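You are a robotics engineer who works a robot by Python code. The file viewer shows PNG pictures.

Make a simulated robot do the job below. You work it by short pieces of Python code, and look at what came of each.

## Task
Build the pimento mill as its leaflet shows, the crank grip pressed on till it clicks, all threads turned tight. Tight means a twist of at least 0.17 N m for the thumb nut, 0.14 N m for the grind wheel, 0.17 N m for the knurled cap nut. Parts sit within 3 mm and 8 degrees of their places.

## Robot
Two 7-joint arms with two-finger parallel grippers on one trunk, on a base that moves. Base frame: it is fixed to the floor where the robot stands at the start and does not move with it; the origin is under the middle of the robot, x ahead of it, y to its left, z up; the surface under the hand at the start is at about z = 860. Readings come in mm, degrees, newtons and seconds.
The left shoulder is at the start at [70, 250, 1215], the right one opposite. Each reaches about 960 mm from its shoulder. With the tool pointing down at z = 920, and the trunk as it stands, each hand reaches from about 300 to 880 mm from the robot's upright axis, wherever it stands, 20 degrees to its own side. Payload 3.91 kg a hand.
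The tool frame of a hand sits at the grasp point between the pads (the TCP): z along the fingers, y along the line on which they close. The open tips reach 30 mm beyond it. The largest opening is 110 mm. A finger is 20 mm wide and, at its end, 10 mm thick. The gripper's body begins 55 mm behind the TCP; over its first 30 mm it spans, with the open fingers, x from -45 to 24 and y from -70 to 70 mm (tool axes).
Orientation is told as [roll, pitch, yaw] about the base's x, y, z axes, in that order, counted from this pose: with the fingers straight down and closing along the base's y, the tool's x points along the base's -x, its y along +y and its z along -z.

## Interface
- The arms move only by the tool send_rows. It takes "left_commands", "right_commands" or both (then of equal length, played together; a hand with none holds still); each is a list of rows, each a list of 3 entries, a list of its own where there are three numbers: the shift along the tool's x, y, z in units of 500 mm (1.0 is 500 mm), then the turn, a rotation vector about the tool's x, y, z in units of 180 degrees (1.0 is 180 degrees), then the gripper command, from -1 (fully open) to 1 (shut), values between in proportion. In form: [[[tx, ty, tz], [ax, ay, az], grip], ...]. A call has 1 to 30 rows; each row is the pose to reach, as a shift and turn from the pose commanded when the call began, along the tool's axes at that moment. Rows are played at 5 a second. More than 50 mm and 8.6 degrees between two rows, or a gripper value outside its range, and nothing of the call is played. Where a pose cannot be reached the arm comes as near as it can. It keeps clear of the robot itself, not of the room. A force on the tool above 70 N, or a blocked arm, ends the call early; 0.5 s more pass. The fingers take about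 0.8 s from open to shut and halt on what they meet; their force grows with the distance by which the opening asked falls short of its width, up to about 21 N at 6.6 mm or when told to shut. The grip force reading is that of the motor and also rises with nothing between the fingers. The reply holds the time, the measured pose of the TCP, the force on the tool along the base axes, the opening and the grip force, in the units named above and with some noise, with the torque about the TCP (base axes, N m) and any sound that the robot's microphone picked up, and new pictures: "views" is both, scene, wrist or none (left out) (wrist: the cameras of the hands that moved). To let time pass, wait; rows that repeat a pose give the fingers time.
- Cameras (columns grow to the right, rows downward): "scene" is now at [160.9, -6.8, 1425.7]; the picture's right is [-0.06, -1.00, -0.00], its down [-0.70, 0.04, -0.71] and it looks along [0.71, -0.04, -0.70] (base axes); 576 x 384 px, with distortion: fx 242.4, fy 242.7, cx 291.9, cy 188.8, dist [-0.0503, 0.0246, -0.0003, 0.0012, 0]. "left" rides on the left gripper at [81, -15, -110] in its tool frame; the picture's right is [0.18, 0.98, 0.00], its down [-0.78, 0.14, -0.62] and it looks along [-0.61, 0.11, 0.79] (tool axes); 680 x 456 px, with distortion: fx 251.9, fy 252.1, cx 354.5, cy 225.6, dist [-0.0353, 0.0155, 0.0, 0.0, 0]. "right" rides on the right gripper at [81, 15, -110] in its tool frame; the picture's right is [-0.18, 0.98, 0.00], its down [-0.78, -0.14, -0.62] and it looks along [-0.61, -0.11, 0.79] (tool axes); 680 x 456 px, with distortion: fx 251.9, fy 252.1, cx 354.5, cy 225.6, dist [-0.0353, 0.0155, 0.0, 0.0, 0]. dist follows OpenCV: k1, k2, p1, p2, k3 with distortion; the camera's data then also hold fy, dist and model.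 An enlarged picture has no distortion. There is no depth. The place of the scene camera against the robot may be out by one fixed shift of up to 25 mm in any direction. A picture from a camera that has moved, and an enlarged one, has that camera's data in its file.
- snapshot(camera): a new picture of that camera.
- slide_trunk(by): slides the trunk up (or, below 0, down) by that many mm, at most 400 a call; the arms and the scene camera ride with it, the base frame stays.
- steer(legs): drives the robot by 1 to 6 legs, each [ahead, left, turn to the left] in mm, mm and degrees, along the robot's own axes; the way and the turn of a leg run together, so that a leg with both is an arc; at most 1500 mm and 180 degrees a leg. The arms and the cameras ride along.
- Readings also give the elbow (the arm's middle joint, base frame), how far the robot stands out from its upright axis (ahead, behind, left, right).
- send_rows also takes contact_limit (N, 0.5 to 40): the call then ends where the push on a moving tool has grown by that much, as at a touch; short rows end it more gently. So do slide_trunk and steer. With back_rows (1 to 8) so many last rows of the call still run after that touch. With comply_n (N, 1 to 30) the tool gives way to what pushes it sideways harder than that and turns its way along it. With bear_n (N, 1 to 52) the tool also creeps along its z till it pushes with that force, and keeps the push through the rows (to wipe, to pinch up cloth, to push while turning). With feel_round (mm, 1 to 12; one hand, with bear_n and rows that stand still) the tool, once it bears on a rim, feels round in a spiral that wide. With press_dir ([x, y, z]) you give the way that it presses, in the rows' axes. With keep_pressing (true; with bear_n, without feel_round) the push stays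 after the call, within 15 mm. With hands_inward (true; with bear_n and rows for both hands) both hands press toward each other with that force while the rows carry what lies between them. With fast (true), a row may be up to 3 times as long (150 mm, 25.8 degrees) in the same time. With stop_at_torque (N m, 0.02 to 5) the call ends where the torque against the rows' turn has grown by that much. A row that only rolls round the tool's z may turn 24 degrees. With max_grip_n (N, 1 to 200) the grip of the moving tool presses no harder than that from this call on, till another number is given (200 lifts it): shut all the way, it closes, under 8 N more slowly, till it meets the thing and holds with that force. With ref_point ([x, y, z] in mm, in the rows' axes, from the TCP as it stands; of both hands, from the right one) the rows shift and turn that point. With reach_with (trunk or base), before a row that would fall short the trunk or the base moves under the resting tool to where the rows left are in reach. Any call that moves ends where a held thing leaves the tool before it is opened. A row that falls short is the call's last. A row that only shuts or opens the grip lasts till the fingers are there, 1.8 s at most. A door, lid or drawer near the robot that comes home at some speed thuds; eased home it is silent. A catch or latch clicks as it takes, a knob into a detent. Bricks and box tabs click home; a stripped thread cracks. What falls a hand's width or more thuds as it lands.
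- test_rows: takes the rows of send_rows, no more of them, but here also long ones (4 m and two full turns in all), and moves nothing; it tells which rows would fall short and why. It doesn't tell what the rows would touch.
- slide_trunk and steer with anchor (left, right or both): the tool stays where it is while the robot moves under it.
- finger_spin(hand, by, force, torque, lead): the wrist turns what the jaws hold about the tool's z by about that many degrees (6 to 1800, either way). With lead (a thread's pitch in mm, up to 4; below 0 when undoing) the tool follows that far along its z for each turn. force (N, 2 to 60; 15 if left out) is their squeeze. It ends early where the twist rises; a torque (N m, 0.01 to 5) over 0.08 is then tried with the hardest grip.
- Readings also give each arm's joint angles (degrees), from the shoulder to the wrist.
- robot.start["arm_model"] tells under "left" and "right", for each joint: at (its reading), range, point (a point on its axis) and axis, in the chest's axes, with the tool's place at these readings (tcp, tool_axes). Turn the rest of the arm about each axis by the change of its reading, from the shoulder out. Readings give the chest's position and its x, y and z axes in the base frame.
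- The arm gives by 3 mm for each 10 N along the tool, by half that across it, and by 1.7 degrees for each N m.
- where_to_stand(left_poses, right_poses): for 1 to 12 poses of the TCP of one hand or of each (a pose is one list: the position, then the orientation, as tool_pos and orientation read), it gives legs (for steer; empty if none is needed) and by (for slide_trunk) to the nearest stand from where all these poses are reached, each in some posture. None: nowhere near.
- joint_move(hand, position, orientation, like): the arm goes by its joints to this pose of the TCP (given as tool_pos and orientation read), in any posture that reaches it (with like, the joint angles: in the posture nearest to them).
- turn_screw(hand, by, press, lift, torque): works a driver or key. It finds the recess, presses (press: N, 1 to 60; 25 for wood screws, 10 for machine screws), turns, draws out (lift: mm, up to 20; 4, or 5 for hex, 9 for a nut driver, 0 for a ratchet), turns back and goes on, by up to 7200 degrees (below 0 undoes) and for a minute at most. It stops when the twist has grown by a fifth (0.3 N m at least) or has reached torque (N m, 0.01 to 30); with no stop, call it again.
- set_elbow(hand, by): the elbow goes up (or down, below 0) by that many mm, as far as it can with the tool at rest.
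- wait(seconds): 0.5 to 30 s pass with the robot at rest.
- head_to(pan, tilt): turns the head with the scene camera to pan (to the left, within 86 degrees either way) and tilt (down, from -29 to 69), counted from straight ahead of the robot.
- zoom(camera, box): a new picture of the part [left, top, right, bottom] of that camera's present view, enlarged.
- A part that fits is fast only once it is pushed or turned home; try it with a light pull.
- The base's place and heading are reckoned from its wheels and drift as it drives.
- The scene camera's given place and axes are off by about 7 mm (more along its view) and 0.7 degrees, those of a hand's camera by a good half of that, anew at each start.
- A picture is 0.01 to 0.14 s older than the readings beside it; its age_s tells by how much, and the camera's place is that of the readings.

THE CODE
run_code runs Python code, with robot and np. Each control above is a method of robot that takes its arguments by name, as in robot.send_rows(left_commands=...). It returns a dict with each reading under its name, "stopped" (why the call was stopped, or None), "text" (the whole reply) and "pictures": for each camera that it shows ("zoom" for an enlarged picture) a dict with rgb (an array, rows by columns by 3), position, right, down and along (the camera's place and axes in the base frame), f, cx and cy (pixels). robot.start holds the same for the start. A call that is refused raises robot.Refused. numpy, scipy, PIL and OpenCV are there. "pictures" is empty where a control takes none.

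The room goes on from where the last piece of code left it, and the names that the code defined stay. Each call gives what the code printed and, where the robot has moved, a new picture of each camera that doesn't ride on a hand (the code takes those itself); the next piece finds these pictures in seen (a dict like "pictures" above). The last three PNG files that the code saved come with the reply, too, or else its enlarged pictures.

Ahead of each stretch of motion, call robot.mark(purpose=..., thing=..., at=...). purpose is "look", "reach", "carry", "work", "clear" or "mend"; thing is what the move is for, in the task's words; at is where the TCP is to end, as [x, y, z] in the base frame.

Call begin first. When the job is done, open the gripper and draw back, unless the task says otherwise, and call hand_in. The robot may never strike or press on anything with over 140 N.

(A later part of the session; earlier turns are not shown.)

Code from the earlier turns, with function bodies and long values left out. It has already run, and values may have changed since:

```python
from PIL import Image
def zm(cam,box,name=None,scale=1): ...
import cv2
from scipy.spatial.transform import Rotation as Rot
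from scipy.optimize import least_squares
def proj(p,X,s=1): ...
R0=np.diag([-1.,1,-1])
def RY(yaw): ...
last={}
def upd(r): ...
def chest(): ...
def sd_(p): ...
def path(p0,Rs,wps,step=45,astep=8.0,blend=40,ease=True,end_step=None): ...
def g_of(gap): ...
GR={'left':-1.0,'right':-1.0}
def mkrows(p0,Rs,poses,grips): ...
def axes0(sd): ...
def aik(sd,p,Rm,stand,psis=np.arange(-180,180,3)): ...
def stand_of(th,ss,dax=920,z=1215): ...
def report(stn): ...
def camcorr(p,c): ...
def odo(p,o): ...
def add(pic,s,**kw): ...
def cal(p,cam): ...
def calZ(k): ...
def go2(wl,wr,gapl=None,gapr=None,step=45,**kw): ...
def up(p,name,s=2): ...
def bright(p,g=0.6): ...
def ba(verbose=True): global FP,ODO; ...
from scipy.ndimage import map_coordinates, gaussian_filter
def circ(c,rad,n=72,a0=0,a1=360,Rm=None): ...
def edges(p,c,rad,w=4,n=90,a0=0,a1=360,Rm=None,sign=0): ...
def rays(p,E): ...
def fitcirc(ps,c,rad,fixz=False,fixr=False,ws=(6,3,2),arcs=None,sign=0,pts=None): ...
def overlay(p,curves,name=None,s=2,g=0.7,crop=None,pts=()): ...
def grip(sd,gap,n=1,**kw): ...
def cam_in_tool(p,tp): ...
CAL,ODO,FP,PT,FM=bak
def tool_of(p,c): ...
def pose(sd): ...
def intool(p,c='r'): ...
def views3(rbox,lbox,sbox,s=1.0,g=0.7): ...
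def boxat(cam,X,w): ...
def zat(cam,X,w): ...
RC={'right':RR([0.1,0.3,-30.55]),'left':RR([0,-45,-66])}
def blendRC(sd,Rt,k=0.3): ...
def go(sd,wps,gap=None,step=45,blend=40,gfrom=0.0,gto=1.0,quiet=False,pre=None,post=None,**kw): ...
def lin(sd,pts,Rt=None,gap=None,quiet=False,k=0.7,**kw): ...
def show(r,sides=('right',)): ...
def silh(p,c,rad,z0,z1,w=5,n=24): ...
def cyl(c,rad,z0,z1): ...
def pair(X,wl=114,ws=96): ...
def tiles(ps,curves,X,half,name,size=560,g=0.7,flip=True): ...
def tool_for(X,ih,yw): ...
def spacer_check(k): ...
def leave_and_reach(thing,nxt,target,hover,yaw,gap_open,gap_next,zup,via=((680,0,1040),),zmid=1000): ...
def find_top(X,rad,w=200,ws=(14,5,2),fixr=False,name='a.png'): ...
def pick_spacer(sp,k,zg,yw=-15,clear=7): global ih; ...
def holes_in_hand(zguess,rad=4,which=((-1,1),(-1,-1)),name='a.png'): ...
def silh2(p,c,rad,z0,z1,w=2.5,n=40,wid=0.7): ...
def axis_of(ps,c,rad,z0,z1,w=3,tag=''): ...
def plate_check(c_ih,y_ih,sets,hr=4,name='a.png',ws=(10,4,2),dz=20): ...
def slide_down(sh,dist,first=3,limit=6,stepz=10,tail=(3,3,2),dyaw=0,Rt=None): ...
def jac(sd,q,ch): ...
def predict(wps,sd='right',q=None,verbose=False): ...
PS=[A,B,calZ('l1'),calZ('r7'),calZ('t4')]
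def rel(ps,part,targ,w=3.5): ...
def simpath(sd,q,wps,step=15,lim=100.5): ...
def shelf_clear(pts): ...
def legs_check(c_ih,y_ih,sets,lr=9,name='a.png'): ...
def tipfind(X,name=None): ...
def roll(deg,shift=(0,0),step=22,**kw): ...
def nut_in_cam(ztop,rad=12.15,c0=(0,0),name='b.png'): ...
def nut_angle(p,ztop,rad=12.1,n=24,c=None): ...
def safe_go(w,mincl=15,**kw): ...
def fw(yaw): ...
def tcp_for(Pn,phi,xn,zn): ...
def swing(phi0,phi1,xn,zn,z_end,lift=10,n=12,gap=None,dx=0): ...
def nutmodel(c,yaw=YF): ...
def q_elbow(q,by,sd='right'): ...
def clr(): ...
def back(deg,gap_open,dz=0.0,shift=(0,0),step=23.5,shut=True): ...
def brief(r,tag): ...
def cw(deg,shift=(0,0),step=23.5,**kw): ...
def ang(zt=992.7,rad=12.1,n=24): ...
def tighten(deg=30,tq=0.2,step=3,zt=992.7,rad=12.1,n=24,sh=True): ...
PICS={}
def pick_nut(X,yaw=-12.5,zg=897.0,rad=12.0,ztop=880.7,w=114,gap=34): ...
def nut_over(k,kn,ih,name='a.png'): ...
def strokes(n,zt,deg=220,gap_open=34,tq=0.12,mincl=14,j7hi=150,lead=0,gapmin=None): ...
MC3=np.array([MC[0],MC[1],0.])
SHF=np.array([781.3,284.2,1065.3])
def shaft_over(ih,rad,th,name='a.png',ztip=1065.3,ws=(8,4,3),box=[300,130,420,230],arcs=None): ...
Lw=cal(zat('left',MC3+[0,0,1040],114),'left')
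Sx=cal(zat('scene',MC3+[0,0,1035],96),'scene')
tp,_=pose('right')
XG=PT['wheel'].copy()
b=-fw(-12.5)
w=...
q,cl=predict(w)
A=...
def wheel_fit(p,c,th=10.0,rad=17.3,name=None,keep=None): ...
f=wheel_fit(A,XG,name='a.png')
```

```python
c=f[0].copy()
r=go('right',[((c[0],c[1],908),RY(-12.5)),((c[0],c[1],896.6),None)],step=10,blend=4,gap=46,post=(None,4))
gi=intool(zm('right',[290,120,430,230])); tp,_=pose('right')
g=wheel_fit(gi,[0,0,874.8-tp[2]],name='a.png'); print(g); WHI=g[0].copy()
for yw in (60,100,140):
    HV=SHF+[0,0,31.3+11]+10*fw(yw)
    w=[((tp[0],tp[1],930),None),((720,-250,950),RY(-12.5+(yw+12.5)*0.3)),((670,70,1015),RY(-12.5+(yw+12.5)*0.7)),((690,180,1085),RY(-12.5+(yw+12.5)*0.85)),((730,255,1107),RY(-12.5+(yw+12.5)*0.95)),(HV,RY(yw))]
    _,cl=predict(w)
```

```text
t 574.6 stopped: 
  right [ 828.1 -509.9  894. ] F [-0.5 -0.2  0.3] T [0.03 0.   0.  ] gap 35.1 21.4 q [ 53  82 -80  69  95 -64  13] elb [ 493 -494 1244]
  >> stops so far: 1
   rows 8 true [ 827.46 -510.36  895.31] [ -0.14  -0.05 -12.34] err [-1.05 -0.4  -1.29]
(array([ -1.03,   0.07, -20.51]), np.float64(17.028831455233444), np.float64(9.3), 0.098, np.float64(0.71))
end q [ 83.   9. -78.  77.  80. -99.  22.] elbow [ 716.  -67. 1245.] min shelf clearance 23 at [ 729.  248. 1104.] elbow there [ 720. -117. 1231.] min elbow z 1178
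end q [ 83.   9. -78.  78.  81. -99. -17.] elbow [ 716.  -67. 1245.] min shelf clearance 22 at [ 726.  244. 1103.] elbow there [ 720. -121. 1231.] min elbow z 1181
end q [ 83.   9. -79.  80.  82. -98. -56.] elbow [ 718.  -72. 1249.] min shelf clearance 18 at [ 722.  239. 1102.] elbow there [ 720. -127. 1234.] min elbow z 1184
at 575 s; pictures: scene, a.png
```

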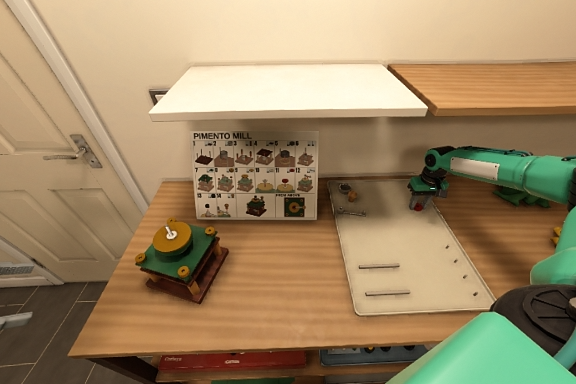

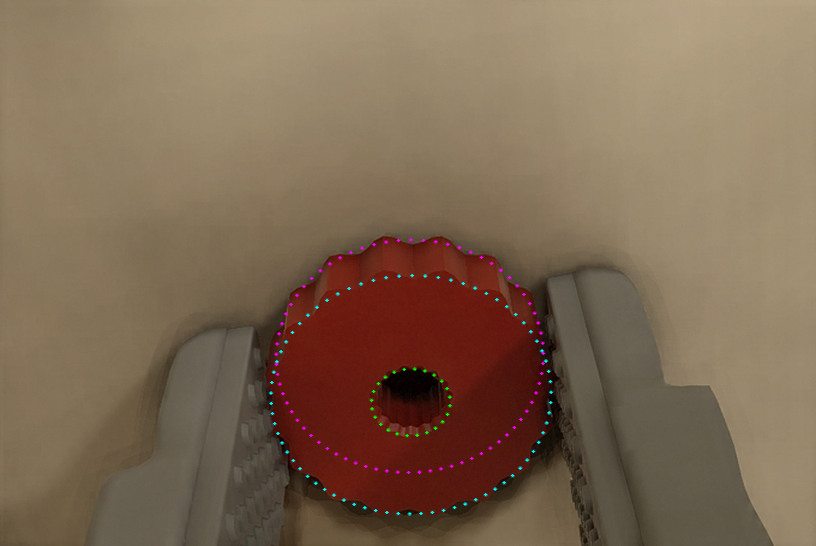

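```python
yw=140; HV=SHF+[0,0,31.5+9]
w=[((tp[0],tp[1],930),None),((720,-250,950),RY(-12.5+(yw+12.5)*0.3)),((665,70,1015),RY(-12.5+(yw+12.5)*0.7)),((682,190,1080),RY(-12.5+(yw+12.5)*0.85)),((722,265,1106),RY(-12.5+(yw+12.5)*0.95)),(HV,RY(yw))]
_,cl=predict(w); print(len(path(tp,RC['right'],w,step=38,blend=30)))
def lid_c():
    A=cal(zat('right',SHF*[1,1,0]+[0,0,1024],250),'right'); l=fitcirc([A],SHF*[1,1,0]+[0,0,1024],46,fixz=True,ws=(12,6,3)); return l,A
if cl>15:
    robot.mark(purpose='carry',thing='red grind wheel',at=[float(v) for v in HV])
    r=go('right',w,step=38,blend=30); print(clr())
    if not r['stopped']:
        tp,tR=pose('right'); gi=intool(zm('right',[290,120,430,230])); g=wheel_fit(gi,[0,0,-21.7]); top=tp+tR@R0@g[0]; bot=top+10*tR[:,2]; print(g,'bottom',bot)
        l,A=lid_c(); print('lid',l,'shift',l[0]-bot)
        L=cal(zat('left',SHF+[0,0,5],114),'left'); ob,lat,q=silh2(L,SHF,4,1050,1062,4)
        for rad in (17.5,17.8): oa,_,qa=silh2(L,bot,rad,bot[2]+1,top[2]-1,4); print('left need %.2f (q %.1f %.1f)'%((SHF+ob*lat-bot-oa*lat)@lat,qa,q),'lid says %.2f'%((l[0]-bot)@lat))
        tiles([L],[cyl(bot+oa*lat,17.8,bot[2],top[2]),cyl(SHF+ob*lat,4,1050,1062)],SHF+[0,0,8],32,'a.png'); overlay(A,[circ(*l[:2]),circ(top,17.2)],'b.png',s=1.2)
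```

```text
end q [ 83.  10. -79.  79.  82. -98. -57.] elbow [ 718.  -78. 1248.] min shelf clearance 21 at [ 728.  262. 1104.] elbow there [ 720. -104. 1238.] min elbow z 1183
27
t 581.1 stopped: 
  right [ 782.4  284.8 1104. ] F [-0.3  0.1 -0.8] T [ 0.   -0.01 -0.02] gap 35.1 20.6 q [ 85  11 -82  81  84 -96 -55] elb [ 723  -83 1257]
  >> stops so far: 1
   rows 27 true [ 781.17  285.22 1107.79] [ -0.19  -0.03 139.84] err [-0.13  1.02  1.99]
14.35505153574239
(array([ -5.97,   0.79, -21.7 ]), np.float64(15.687201935478056), np.float64(-3.85), 0.456, np.float64(1.02)) bottom [ 785.28  280.86 1076.08]
lid (array([ 780.48,  285.6 , 1024.  ]), np.float64(46.12998835867142), 0.064, 68) shift [ -4.79   4.75 -52.08]
left need 0.13 (q 1.9 5.7) lid says -2.28
left need -4.42 (q 2.9 5.7) lid says -2.28
at 581 s; pictures: scene, a.png, b.png
```

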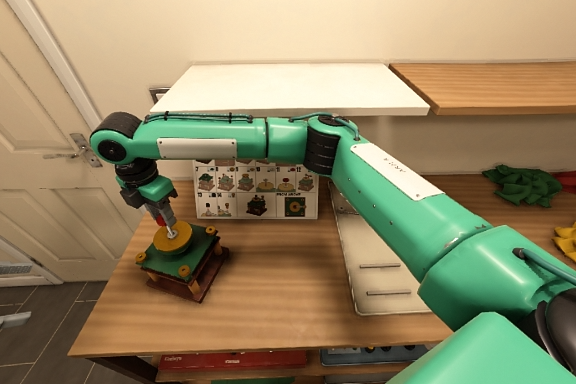

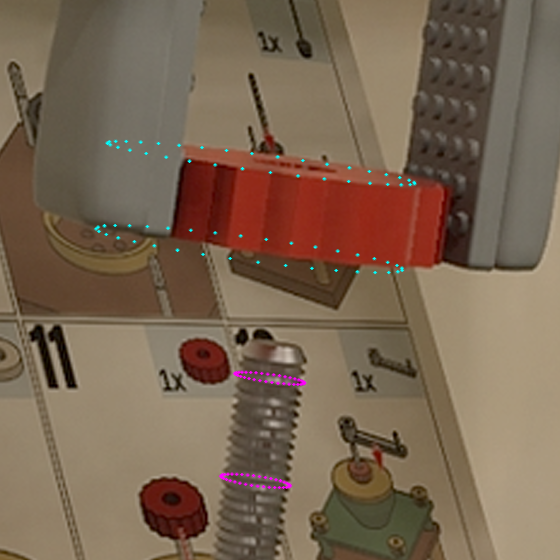

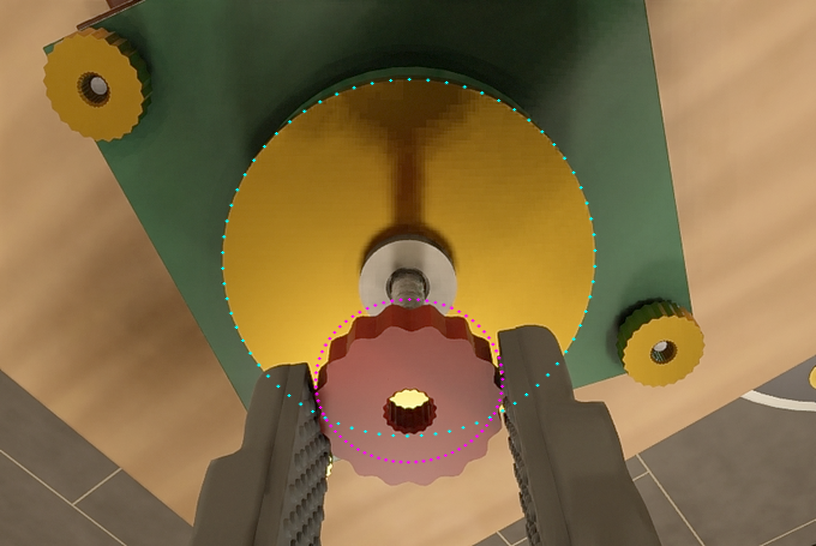

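```python
gi=intool(zm('right',[330,160,390,200])); g=fitcirc([gi],[-0.25,0.07,-21.7],4.8,fixz=True,ws=(12,8,5),arcs=[(-80,80)],fixr=True); print(g)
g=fitcirc([gi],[-0.25,0.07,-21.7],4.8,fixz=True,ws=(12,8,5)); print(g)
overlay(gi,[circ([-0.25,0.07,-21.7],4.8,n=32),circ(*g[:2],n=32)],'a.png',s=1.2)
top=tp+tR@R0@np.array([-0.25,0.07,-21.7]); bot=top+10*tR[:,2]; print('shift',l[0]-bot, 'along left lat',(l[0]-bot)@lat)
tiles([L],[circ(top,4.8,n=16),cyl(bot,17.8,bot[2],top[2]),cyl(SHF+ob*lat,4,1050,1062),np.array([SHF*[1,1,0]+ob*lat+[0,0,z] for z in range(1050,1095,2)])],SHF+[0,0,8],26,'b.png',size=800); print('shaft by left',(SHF+ob*lat-bot)@lat)
```

```text
(array([ -0.25,   0.07, -21.7 ]), np.float64(4.8), nan, 0)
(array([  0.13,   0.  , -21.7 ]), np.float64(5.208782666149785), 0.122, 37)
shift [ -0.89   0.51 -52.09] along left lat -0.5782735849764705
shaft by left -0.7726916762144915
at 581 s; pictures: a.png, b.png
```

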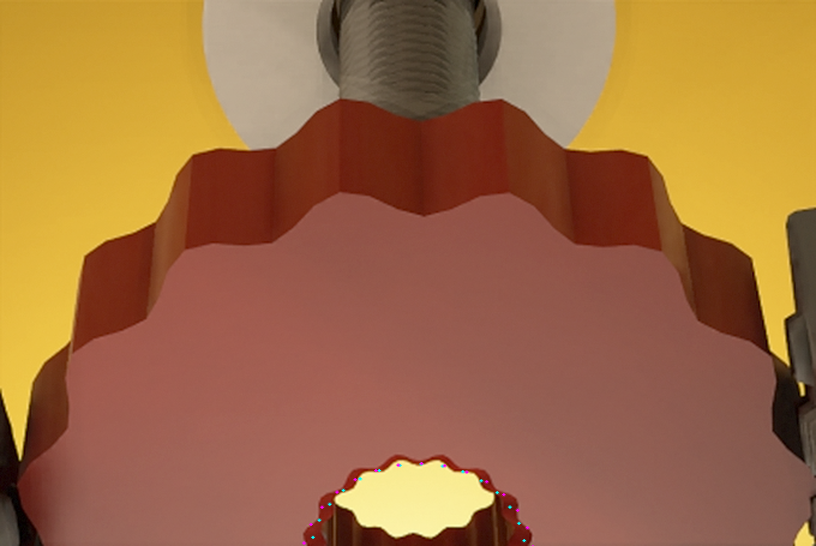

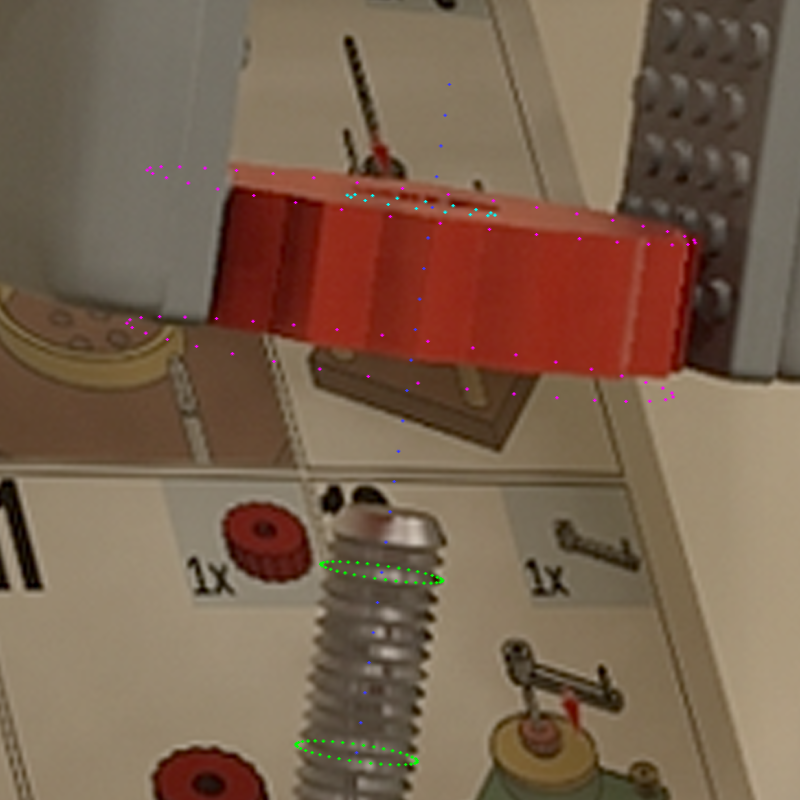

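```python
robot.mark(purpose='carry',thing='red grind wheel',at=[780.6,285.5,1062])
r=slide_down([-0.6,0.4],46,first=4,limit=4,stepz=5,tail=(3,2,2),Rt=RY(140)); print(clr())
Lw=cal(zat('left',MC3+[0,0,1045],114),'left'); tiles([Lw],[],MC3+[0,0,1048],36,'a.png',size=700)
```

```text
t 584.1 stopped: stopped in row 12 (right hand): the force on the tool changed by as much as was asked; the commanded pose now 
  right [ 781.7  285.1 1061.9] F [0.5 0.  0.4] T [ 0.01 -0.03  0.  ] gap 35.1 21.2 q [ 82  11 -83  81  81 -94 -56] elb [ 718  -83 1235]
  >> stops so far: 1
   true [ 781.88  285.79 1063.4 ] [ -0.11   0.02 139.9 ]
   went 44.387974306202295
26.383095400651
at 584 s; pictures: scene, a.png
```

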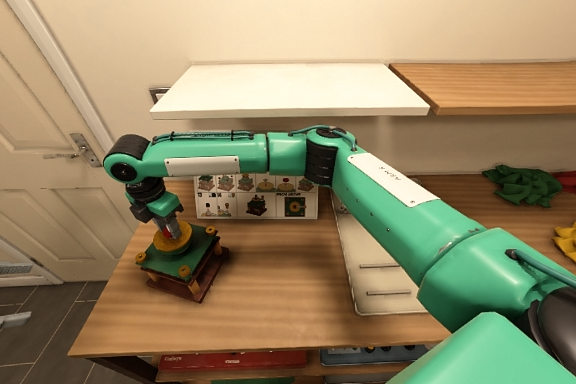

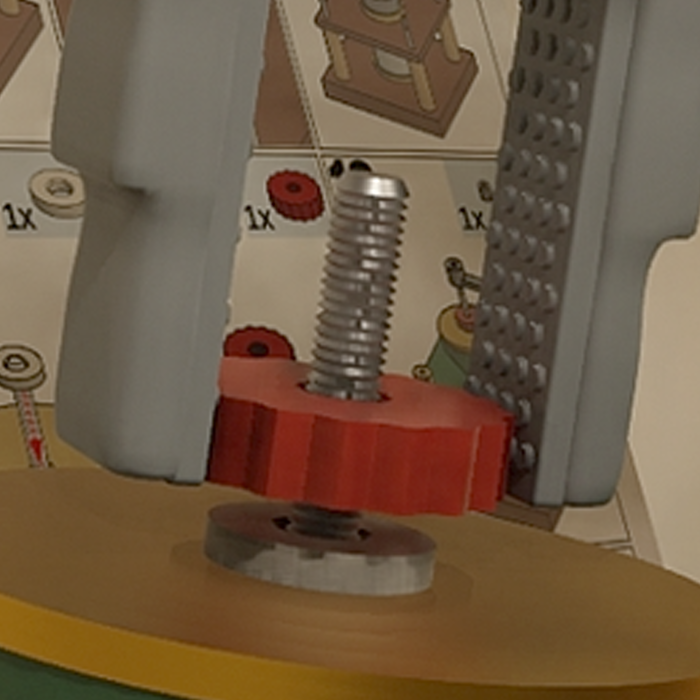

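```python
def sidepic(name,X=None,h=26):
    X=MC3+[0,0,1044] if X is None else X
    Lw=cal(zat('left',X,114),'left'); tiles([Lw],[],X,h,name,size=650); return Lw
L0=sidepic('a.png')
robot.mark(purpose='work',thing='red grind wheel',at=[781.5,285.5,1058])
r=cw(205,step=22,bear_n=3,stop_at_torque=0.15); brief(r,'first')
L1=sidepic('b.png')
if not r['stopped']:
    r=strokes(1,1060,deg=210,gap_open=46,mincl=18,gapmin=33)
    L2=sidepic('c.png')
```

```text
first t 586.6  F [ 0.7 -0.2  2.3] Tz 0.0 gap 35.1 j7 144 j6 -108 elb z 1151 clr 62 [ 780.28  283.02 1064.47] [ -0.28  -0.07 -64.94]
back t 590.0  F [-0.7  0.1  0.4] Tz 0.01 gap 34.7 j7 -56 j6 -94 elb z 1227 clr 33 [ 782.19  286.45 1061.56] [ -0.1   -0.16 139.19]
cw   t 592.4  F [0.1 0.4 0.7] Tz 0.01 gap 34.7 j7 151 j6 -105 elb z 1160 clr 64 [ 780.26  284.45 1061.2 ] [  0.01  -0.14 -70.68]
at 592 s; pictures: scene, a.png, b.png, c.png
```

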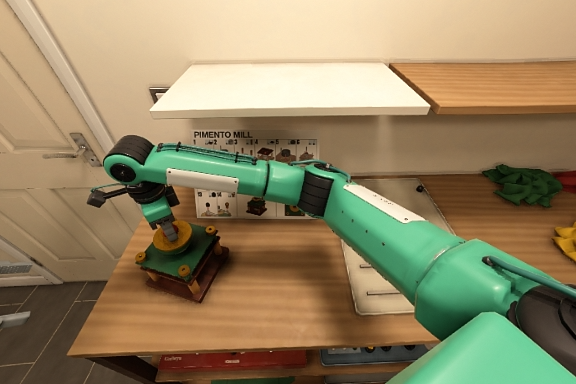

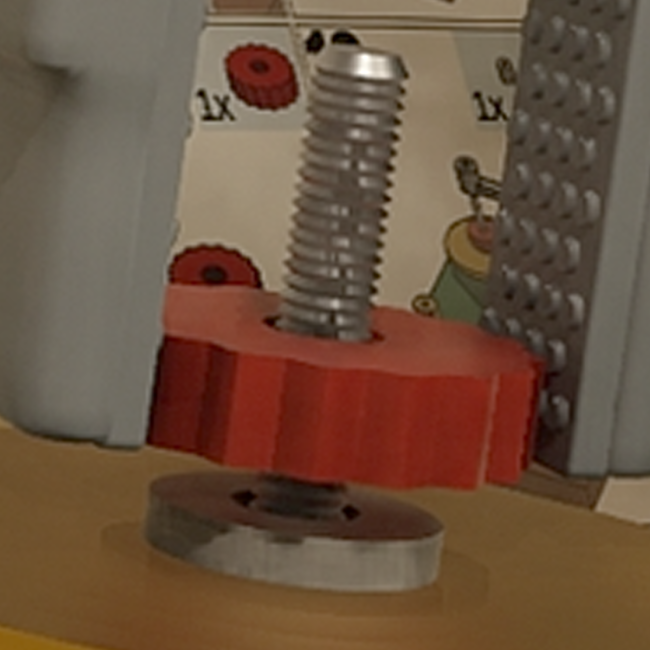

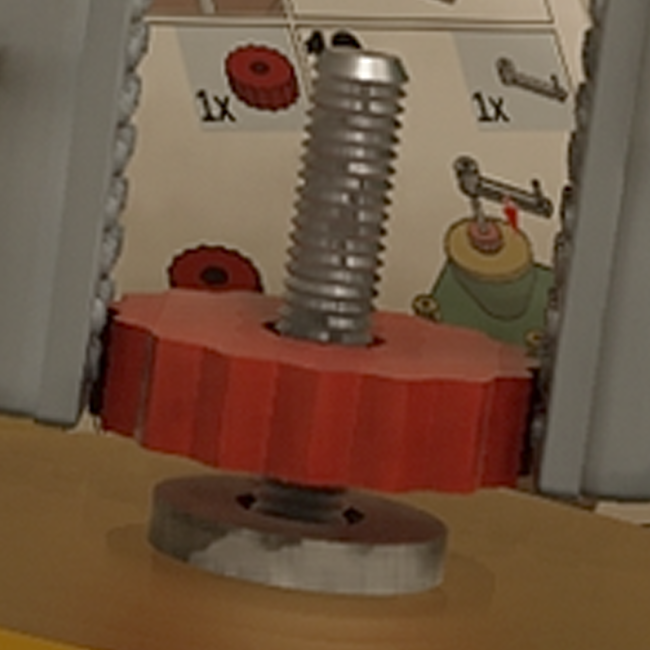

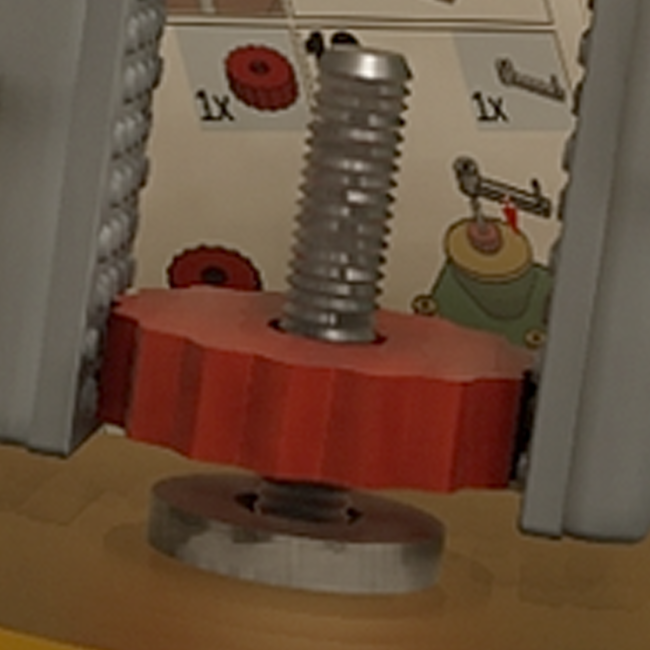

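```python
def unwarp(p,c,z0,z1,half=22,res=0.04):
    o=p['position']; v=np.array([c[0]-o[0],c[1]-o[1],0.]); v/=np.linalg.norm(v); lat=np.array([-v[1],v[0],0])
    zs=np.arange(z1,z0,-res); s=np.arange(-half,half,res)
    X=np.array([c[0],c[1],0.])+zs[:,None,None]*np.array([0,0,1.])-s[None,:,None]*lat
    U=proj(p,X.reshape(-1,3)).reshape(len(zs),len(s),2).astype(np.float32)
    return cv2.remap(bright(p,0.7),U[...,0],U[...,1],cv2.INTER_CUBIC)
ims=[]
for P_ in (L0,L1,L2):
    ob,lat,q=silh2(P_,SHF,4,1050,1062,4); im=unwarp(P_,SHF+ob*lat,1019,1069,half=9,res=0.04).copy()
    for z in range(1020,1069,5): y=int((1069-z)/0.04); cv2.line(im,(0,y),(40,y),(0,255,255),1); cv2.line(im,(im.shape[1]-40,y),(im.shape[1],y),(0,255,255),1)
    ims.append(im)
Image.fromarray(np.hstack(ims)).save('a.png')
```

```text
at 592 s; pictures: a.png
```

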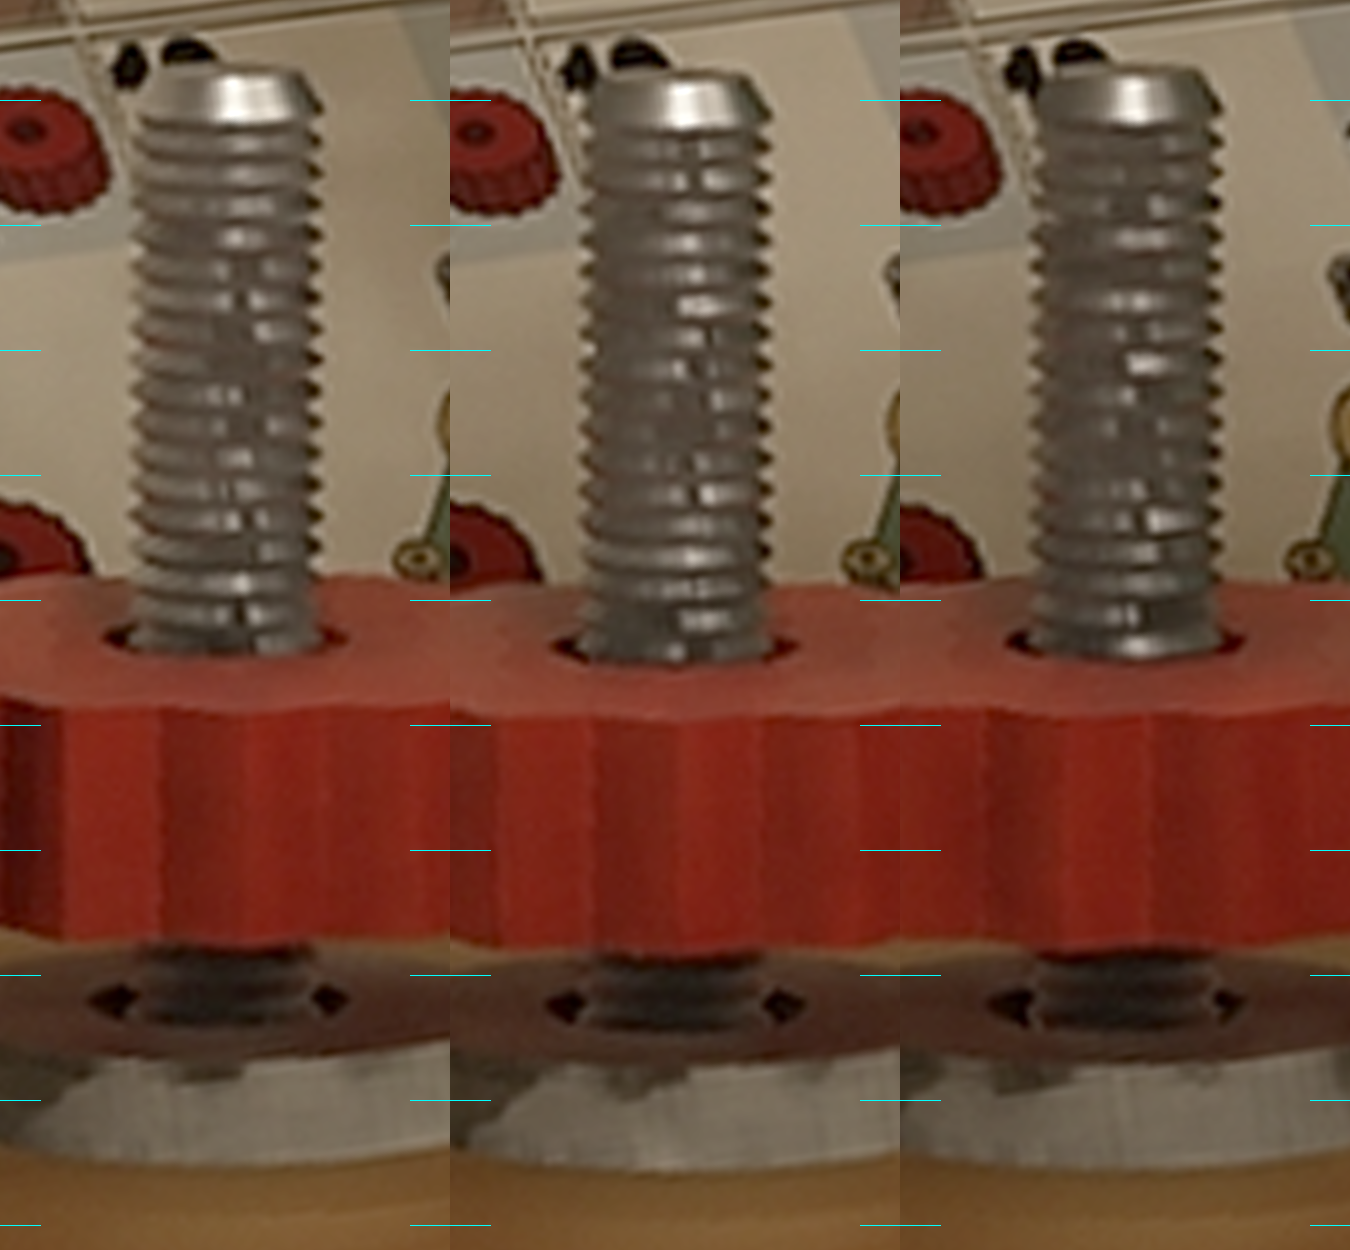

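```python
def tippic(name=None):
    tp,tR=pose('right'); Z=cal(zat('right',tp*[1,1,0]+[0,0,1065.3],40),'right')
    if name:
        g=Z['rgb'].astype(float); g=(g-np.percentile(g,1))/(np.percentile(g,99.5)-np.percentile(g,1)); Image.fromarray((np.clip(g,0,1)**0.8*255).astype(np.uint8)).save(name)
    return Z
Z0=tippic('a.png')
Sx=cal(zat('scene',MC3+[0,0,925],96),'scene'); Lw=cal(zat('left',MC3+[0,0,925],160),'left'); tiles([Lw,Sx],[],MC3+[0,0,935],75,'b.png',size=700,g=0.55)
print(robot.start['text'][:1500])
```

```text
time: 0.0
left_tool_pos: [653.6, 202.8, 1164.4]
left_orientation: [0.2, 0.1, 0.0]
left_ft_force: [-0.8, 0.9, -0.2]
left_ft_torque: [0.0, -0.02, 0.0]
left_finger_gap: 109.9
left_grasp_force: 0.1
left_joint angles: [86.0, 32.0, -61.9, 84.3, 83.3, -115.3, 49.9]
left_elbow: [416.0, 443.7, 1199.8]
right_tool_pos: [479.3, -339.0, 1121.3]
right_orientation: [0.0, 0.1, 0.0]
right_ft_force: [0.3, -1.1, 0.4]
right_ft_torque: [0.03, -0.02, -0.03]
right_finger_gap: 110.2
right_grasp_force: 0.1
right_joint angles: [68.9, 62.2, -47.6, 119.1, -87.3, 115.1, -126.2]
right_elbow: [262.2, -596.6, 1156.8]
trunk travel left (down, up): [-650.0, 290.0]
robot x, y, heading: [0.8, -2.5, 0.0]
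stands out: [712.0, 290.0, 533.0, 682.0]
chest position: [4.5, -1.1, 1214.9]
chest axes: [[1.0, 0.0, -0.004], [0.0, 1.0, 0.0006], [0.004, -0.0006, 1.0]]
head pan, tilt: [-3.2, 44.5]
at 592 s; pictures: a.png, b.png
```

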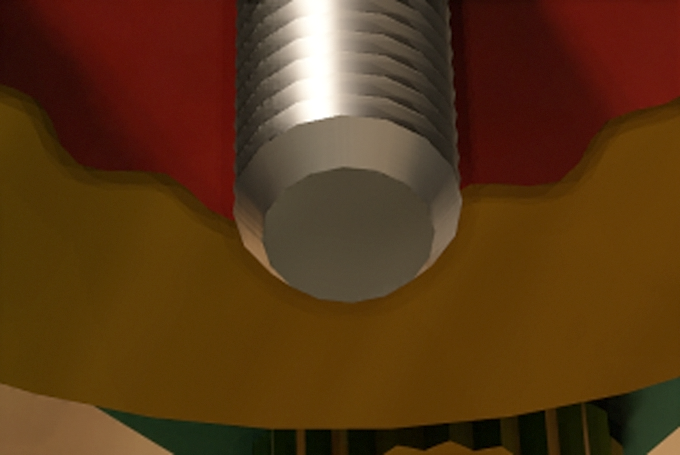

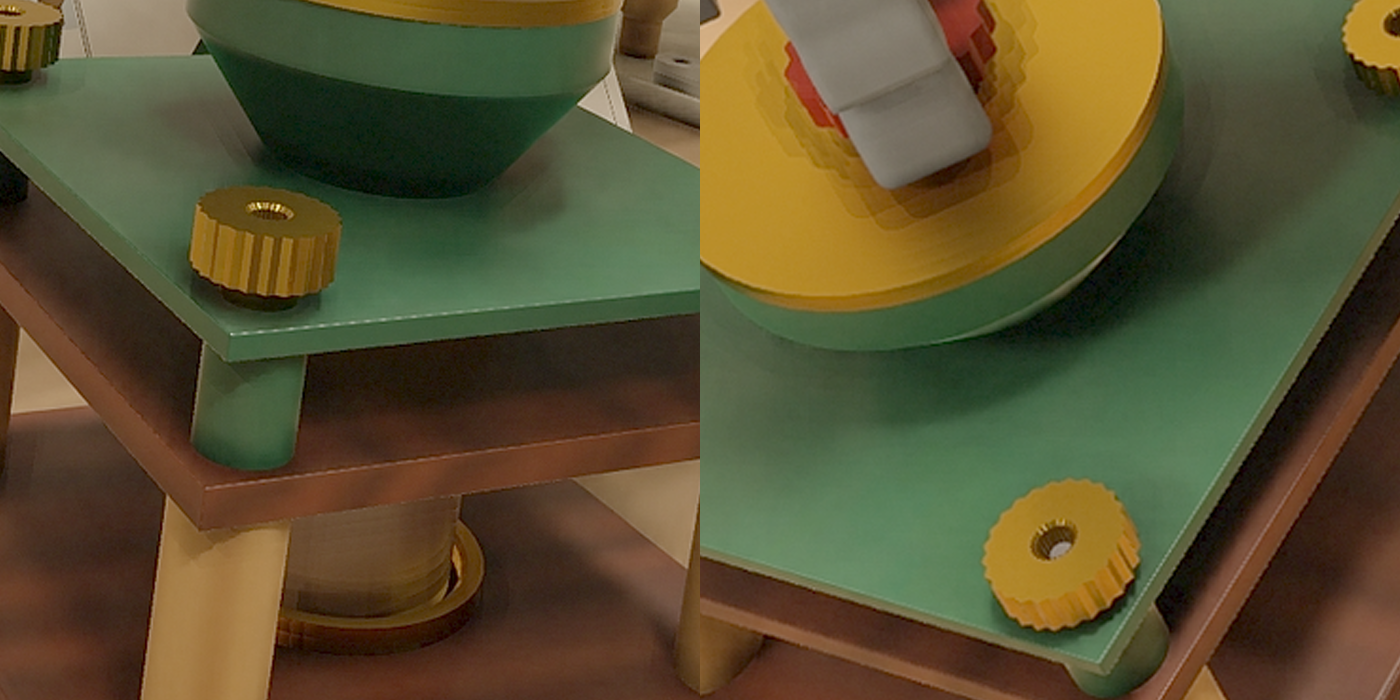

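```python
def tip_phase(Z,c=None,n=16,ztip=1065.3):
    best=None; c=SHF if c is None else c
    for dx in np.arange(-2,2.1,0.5):
        for dy in np.arange(-2,2.1,0.5):
            try: f=fitcirc([Z],[c[0]+dx,c[1]+dy,ztip],2.9,fixz=True,ws=(6,3))
            except Exception: continue
            if 2.7<f[1]<3.15 and f[3]>60 and (best is None or f[2]<best[2]): best=f
    f=best; Eg=edges(Z,f[0],f[1],w=3,n=360); D=rays(Z,Eg); X=Z['position']+D*((ztip-Z['position'][2])/D[:,2])[:,None]-f[0]
    a=np.arctan2(X[:,1],X[:,0]); rr=np.clip(np.linalg.norm(X[:,:2],axis=1)-f[1],-.08,.08); z=(rr*np.exp(1j*n*a)).mean()
    return round(np.degrees(np.angle(z))/n,1),round(abs(z),4),np.round(f[0],1),round(f[1],2)
for n in (12,14,16,18,20): print(n,tip_phase(Z0,n=n)[:2],tip_phase(PICS['shaft_top'],n=n)[:2])
```

```text
12 (np.float64(6.7), np.float64(0.0022)) (np.float64(-2.4), np.float64(0.0047))
14 (np.float64(1.3), np.float64(0.0051)) (np.float64(-4.7), np.float64(0.0014))
16 (np.float64(-9.9), np.float64(0.0083)) (np.float64(0.0), np.float64(0.0067))
18 (np.float64(9.9), np.float64(0.0007)) (np.float64(-4.9), np.float64(0.0027))
20 (np.float64(-5.1), np.float64(0.004)) (np.float64(7.5), np.float64(0.0029))
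at 592 s; pictures: none, as the robot has not moved
```

```python
def cw(deg,shift=(0,0),step=23.5,hold=0,tail=0,**kw):
    n=int(np.ceil(abs(deg)/step)); Rs=RC['right']; sh=list(map(float,Rs.T@np.array([shift[0],shift[1],0.])/500))
    rows=[[sh,[0,0,0],GR['right']]]*hold+[[sh,[0,0,float(deg*(i+1)/n/180)],GR['right']] for i in range(n)]
    rows+=[rows[-1]]*tail
    r=upd(robot.send_rows(right_commands=rows,**kw)); RC['right']=pose('right')[1]; return r
def strip(Ps,name,z0=1019,z1=1069,half=9,res=0.05):
    ims=[]
    for P_ in Ps:
        ob,lat,q=silh2(P_,SHF,4,1050,1062,4); im=unwarp(P_,SHF+(ob*lat if q>3 else 0),z0,z1,half=half,res=res).copy()
        for z in range(1020,int(z1),5): y=int((z1-z)/res); cv2.line(im,(0,y),(30,y),(0,255,255),1); cv2.line(im,(im.shape[1]-30,y),(im.shape[1],y),(0,255,255),1)
        ims.append(im)
    Image.fromarray(np.hstack(ims)).save(name)
F=np.array(last['right_ft_force']); z=pose('right')[0][2]
r=back(205,46,dz=np.clip(0.6*(z-1061),-1,1)); brief(r,'back')
ph0=tip_phase(tippic()); La=sidepic('b.png')
r=cw(210,hold=2,bear_n=10,stop_at_torque=0.2); brief(r,'press'); print(r['right_ft_torque'])
ph1=tip_phase(tippic()); Lb=sidepic('b.png'); print(ph0,ph1)
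strip([L2,La,Lb],'a.png')
```

```text
back t 596.1  F [ 0.8 -0.8  0.7] Tz -0.02 gap 33.9 j7 -51 j6 -94 elb z 1226 clr 33 [ 782.29  284.66 1061.47] [  0.1   -0.14 134.85]
press t 599.0  F [-0.2 -0.2  8.2] Tz 0.04 gap 33.9 j7 153 j6 -110 elb z 1133 clr 66 [ 780.46  284.03 1060.3 ] [  0.09  -0.08 -75.3 ]
[-0.03, 0.0, 0.04]
(np.float64(-9.2), np.float64(0.0107), array([ 781.9,  284.8, 1065.3]), np.float64(2.99)) (np.float64(10.6), np.float64(0.0089), array([ 780.6,  284. , 1065.3]), np.float64(2.98))
at 599 s; pictures: scene, b.png, a.png
```

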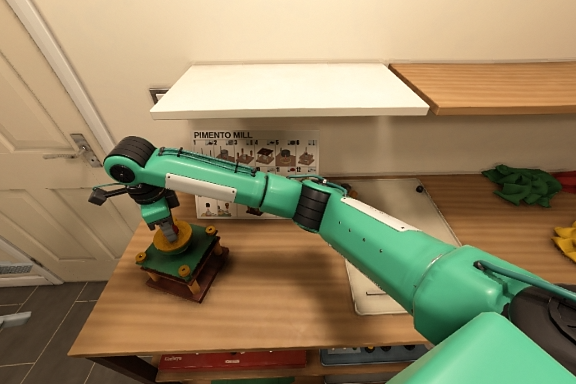

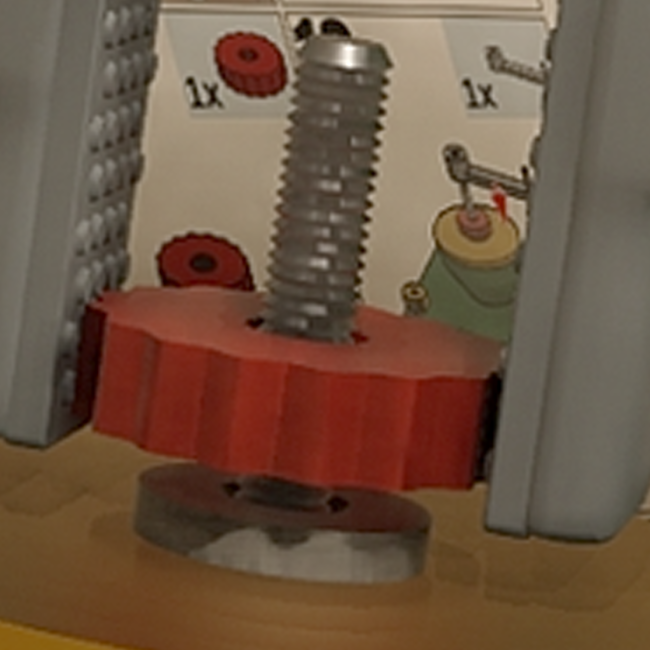

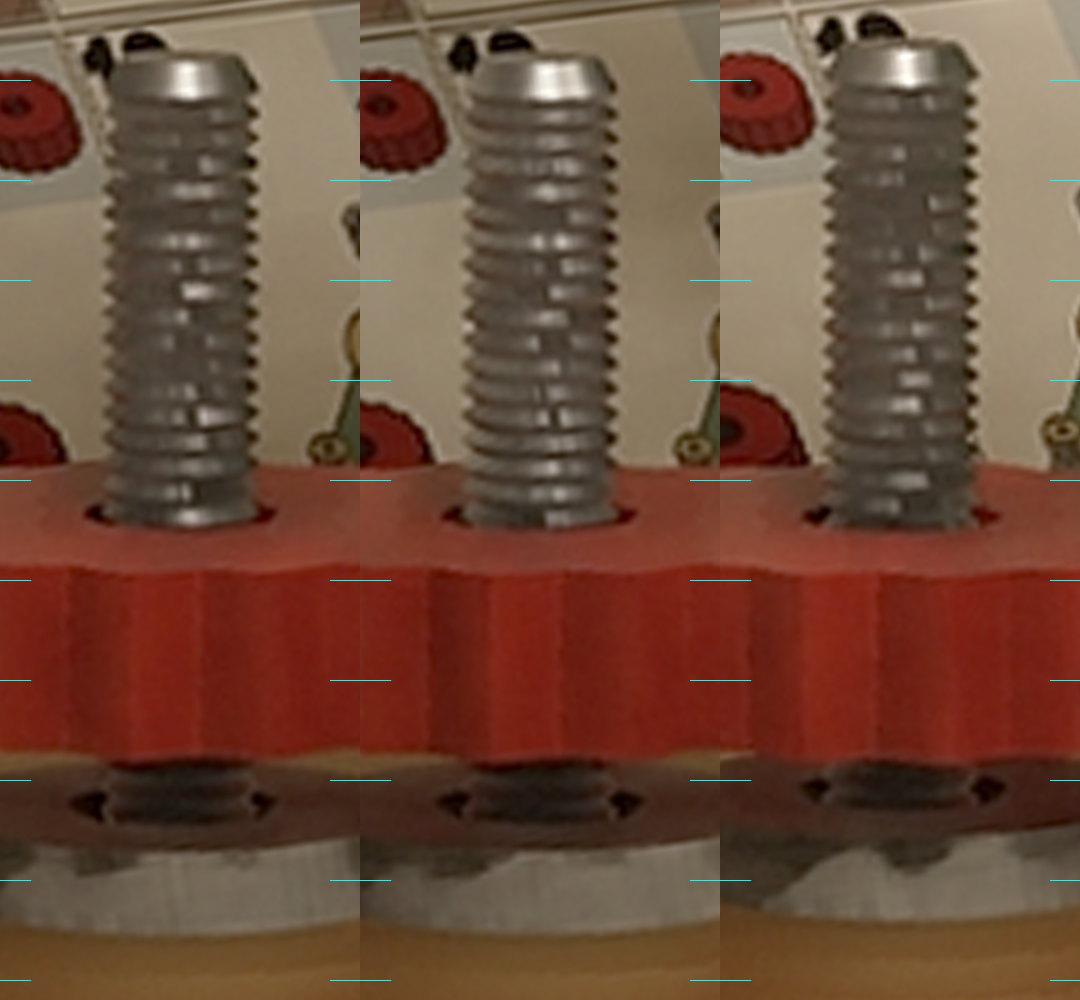

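```python
def back(deg,gap_open,dz=0.0,shift=(0,0),step=23.5,shut=True,unload=0.0):
    """ease the push, open, roll back (counter-clockwise), shut: one call"""
    tp,tR=pose('right'); z=tR[:,2]; ax=np.cross(z,[0,0,-1.]); Rc=Rot.from_rotvec(0.7*(tR.T@ax))
    sh=list(map(float,tR.T@np.array([shift[0],shift[1],unload-dz])/500)); go_=g_of(gap_open); u=[0,0,float(-unload/500)]
    rows=([[u,[0,0,0],GR['right']]] if unload>0.5 else [])+[[u,[0,0,0],go_]]
    n=int(np.ceil(abs(deg)/step)); rv=lambda a:list(map(float,(Rc*Rot.from_euler('z',-a,degrees=True)).as_rotvec()/np.pi))
    rows.append([sh,rv(6),go_])
    for i in range(n): rows.append([sh,rv(6+(deg-6)*(i+1)/n),go_])
    if shut: rows.append([sh,rv(deg),1.0])
    r=upd(robot.send_rows(right_commands=rows)); GR['right']=1.0 if shut else go_; RC['right']=pose('right')[1]; return r
def pstrokes(n,zt,deg=200,gap_open=46,tq=0.1,mincl=18,j7hi=140,gapmin=32,bear=10,lead=0):
    for i in range(n):
        F=np.array(last['right_ft_force']); j7=last['right_joint angles'][6]; z=pose('right')[0][2]
        r=back(j7-(j7hi-deg),gap_open,dz=np.clip(0.7*(z-(zt-lead*i)),-2,2),shift=np.clip(0.15*F[:2],-1,1),unload=max(0,0.3*F[2])); brief(r,'back')
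        if r['stopped'] or clr()<mincl or r['right_finger_gap']<gapmin: return r
        F=np.array(r['right_ft_force'])
        r=cw(deg,shift=np.clip(0.12*F[:2],-1,1),hold=2,bear_n=bear,stop_at_torque=tq); brief(r,'cw  ')
        PS.append(cal(zat('left',MC3+[0,0,1044],114),'left'))
        if r['stopped']: return r
    return r
PS=[Lb]
r=pstrokes(3,1060.3)
strip(PS,'a.png')
```

```text
back t 602.8  F [ 0.7 -1.2  0.6] Tz 0.05 gap 34.2 j7 -54 j6 -93 elb z 1228 clr 31 [ 781.01  284.68 1059.13] [ -0.22  -0.33 137.78]
cw   t 605.6  F [0.9 0.1 9.1] Tz 0.03 gap 34.1 j7 141 j6 -108 elb z 1142 clr 66 [ 780.96  283.02 1057.81] [  0.13  -0.1  -62.4 ]
back t 609.3  F [ 0.  -0.6  0.4] Tz -0.02 gap 34.6 j7 -55 j6 -94 elb z 1224 clr 34 [ 782.06  284.47 1057.13] [ -0.18  -0.2  138.56]
cw   t 612.1  F [1.  0.7 7.3] Tz 0.05 gap 34.6 j7 140 j6 -108 elb z 1136 clr 67 [ 780.5   283.48 1056.18] [  0.14   0.13 -61.34]
back t 615.6  F [ 0.8 -0.7  0.5] Tz -0.02 gap 35.1 j7 -55 j6 -95 elb z 1218 clr 36 [ 782.01  284.09 1055.82] [  0.23  -0.27 138.31]
cw   t 618.4  F [-1.2  0.8  9.8] Tz 0.03 gap 35.1 j7 140 j6 -109 elb z 1126 clr 65 [ 780.99  282.86 1055.81] [ -0.02   0.28 -61.86]
at 618 s; pictures: scene, a.png
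```

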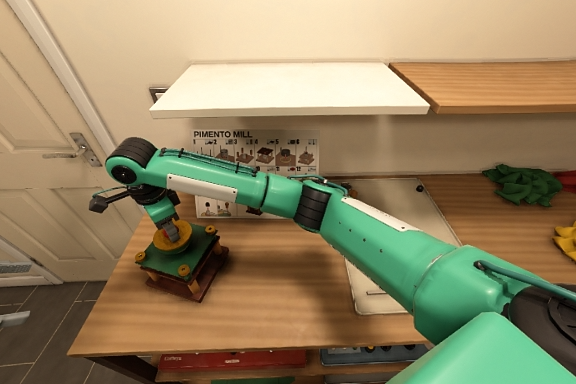

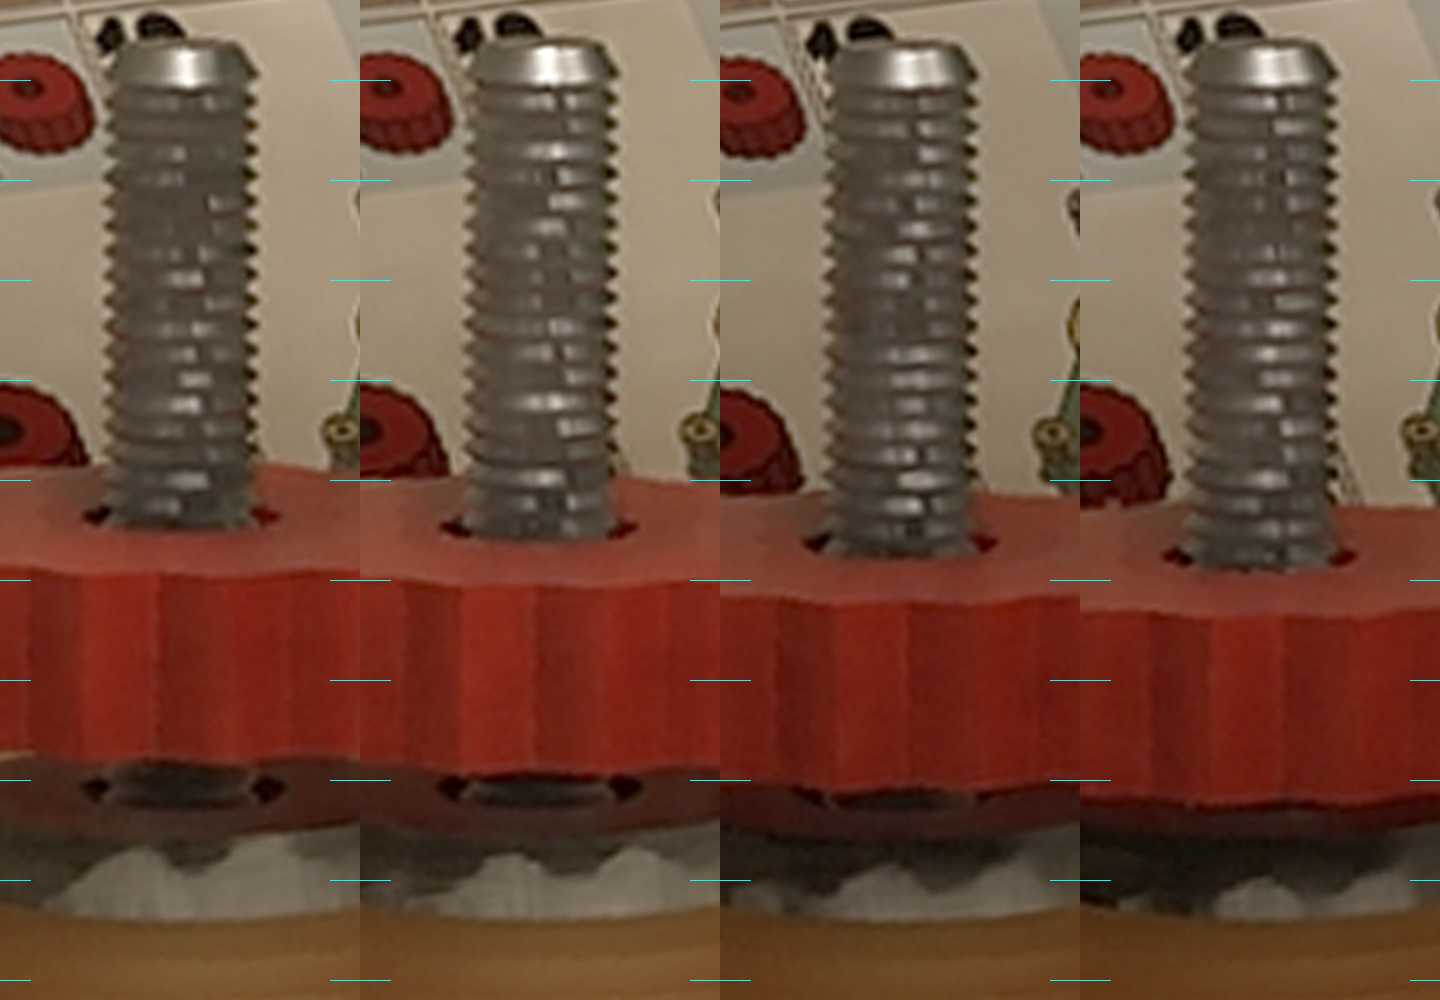

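```python
def pstrokes(n,zt,deg=200,gap_open=46,tq=0.1,mincl=18,j7hi=140,gapmin=32,bear=10,lead=0,extra=1.0):
    for i in range(n):
        F=np.array(last['right_ft_force']); j7=last['right_joint angles'][6]; z=pose('right')[0][2]
        r=back(j7-(j7hi-deg),gap_open,dz=np.clip(0.8*(z-(zt-lead*i))-extra,-5,2),shift=np.clip(0.15*F[:2],-1,1),unload=max(0,0.3*F[2])); brief(r,'back')
        if r['stopped'] or clr()<mincl or r['right_finger_gap']<gapmin: return r
        F=np.array(r['right_ft_force'])
        r=cw(deg,shift=np.clip(0.12*F[:2],-1,1),hold=2,bear_n=bear,stop_at_torque=tq); brief(r,'cw  ')
        PS.append(cal(zat('left',MC3+[0,0,1044],114),'left'))
        if r['stopped']: return r
    return r
PS=PS[-1:]
r=pstrokes(3,1059.3)
strip(PS,'a.png'); print(tip_phase(tippic()))
```

```text
back t 622.1  F [1.  0.3 0.5] Tz 0.02 gap 34.2 j7 -54 j6 -93 elb z 1225 clr 31 [ 780.08  284.51 1057.43] [ -0.07  -0.22 137.69]
cw   t 625.1  F [-0.4  0.4  7.7] Tz 0.05 gap 34.1 j7 141 j6 -108 elb z 1140 clr 67 [ 780.99  283.92 1056.74] [ -0.05  -0.37 -62.1 ]
back t 628.6  F [ 0.6 -0.2  0.1] Tz 0.0 gap 34.7 j7 -55 j6 -94 elb z 1222 clr 35 [ 781.45  285.74 1056.62] [  0.16  -0.4  138.54]
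cw   t 631.5  F [-0.1  0.2 10.3] Tz 0.03 gap 34.7 j7 139 j6 -109 elb z 1135 clr 66 [ 780.13  282.82 1056.3 ] [  0.01   0.07 -61.41]
back t 634.9  F [ 0.1 -1.2  0.1] Tz -0.02 gap 34.7 j7 -54 j6 -94 elb z 1226 clr 31 [ 780.75  285.11 1057.76] [ -0.02  -0.04 137.79]
cw   t 637.7  F [ 0.5  0.9 10. ] Tz 0.04 gap 34.7 j7 141 j6 -108 elb z 1139 clr 65 [ 781.11  283.08 1057.55] [  0.18   0.07 -61.86]
(np.float64(-0.9), np.float64(0.0069), array([ 781.8,  281.9, 1065.3]), np.float64(3.0))
at 638 s; pictures: scene, a.png
```

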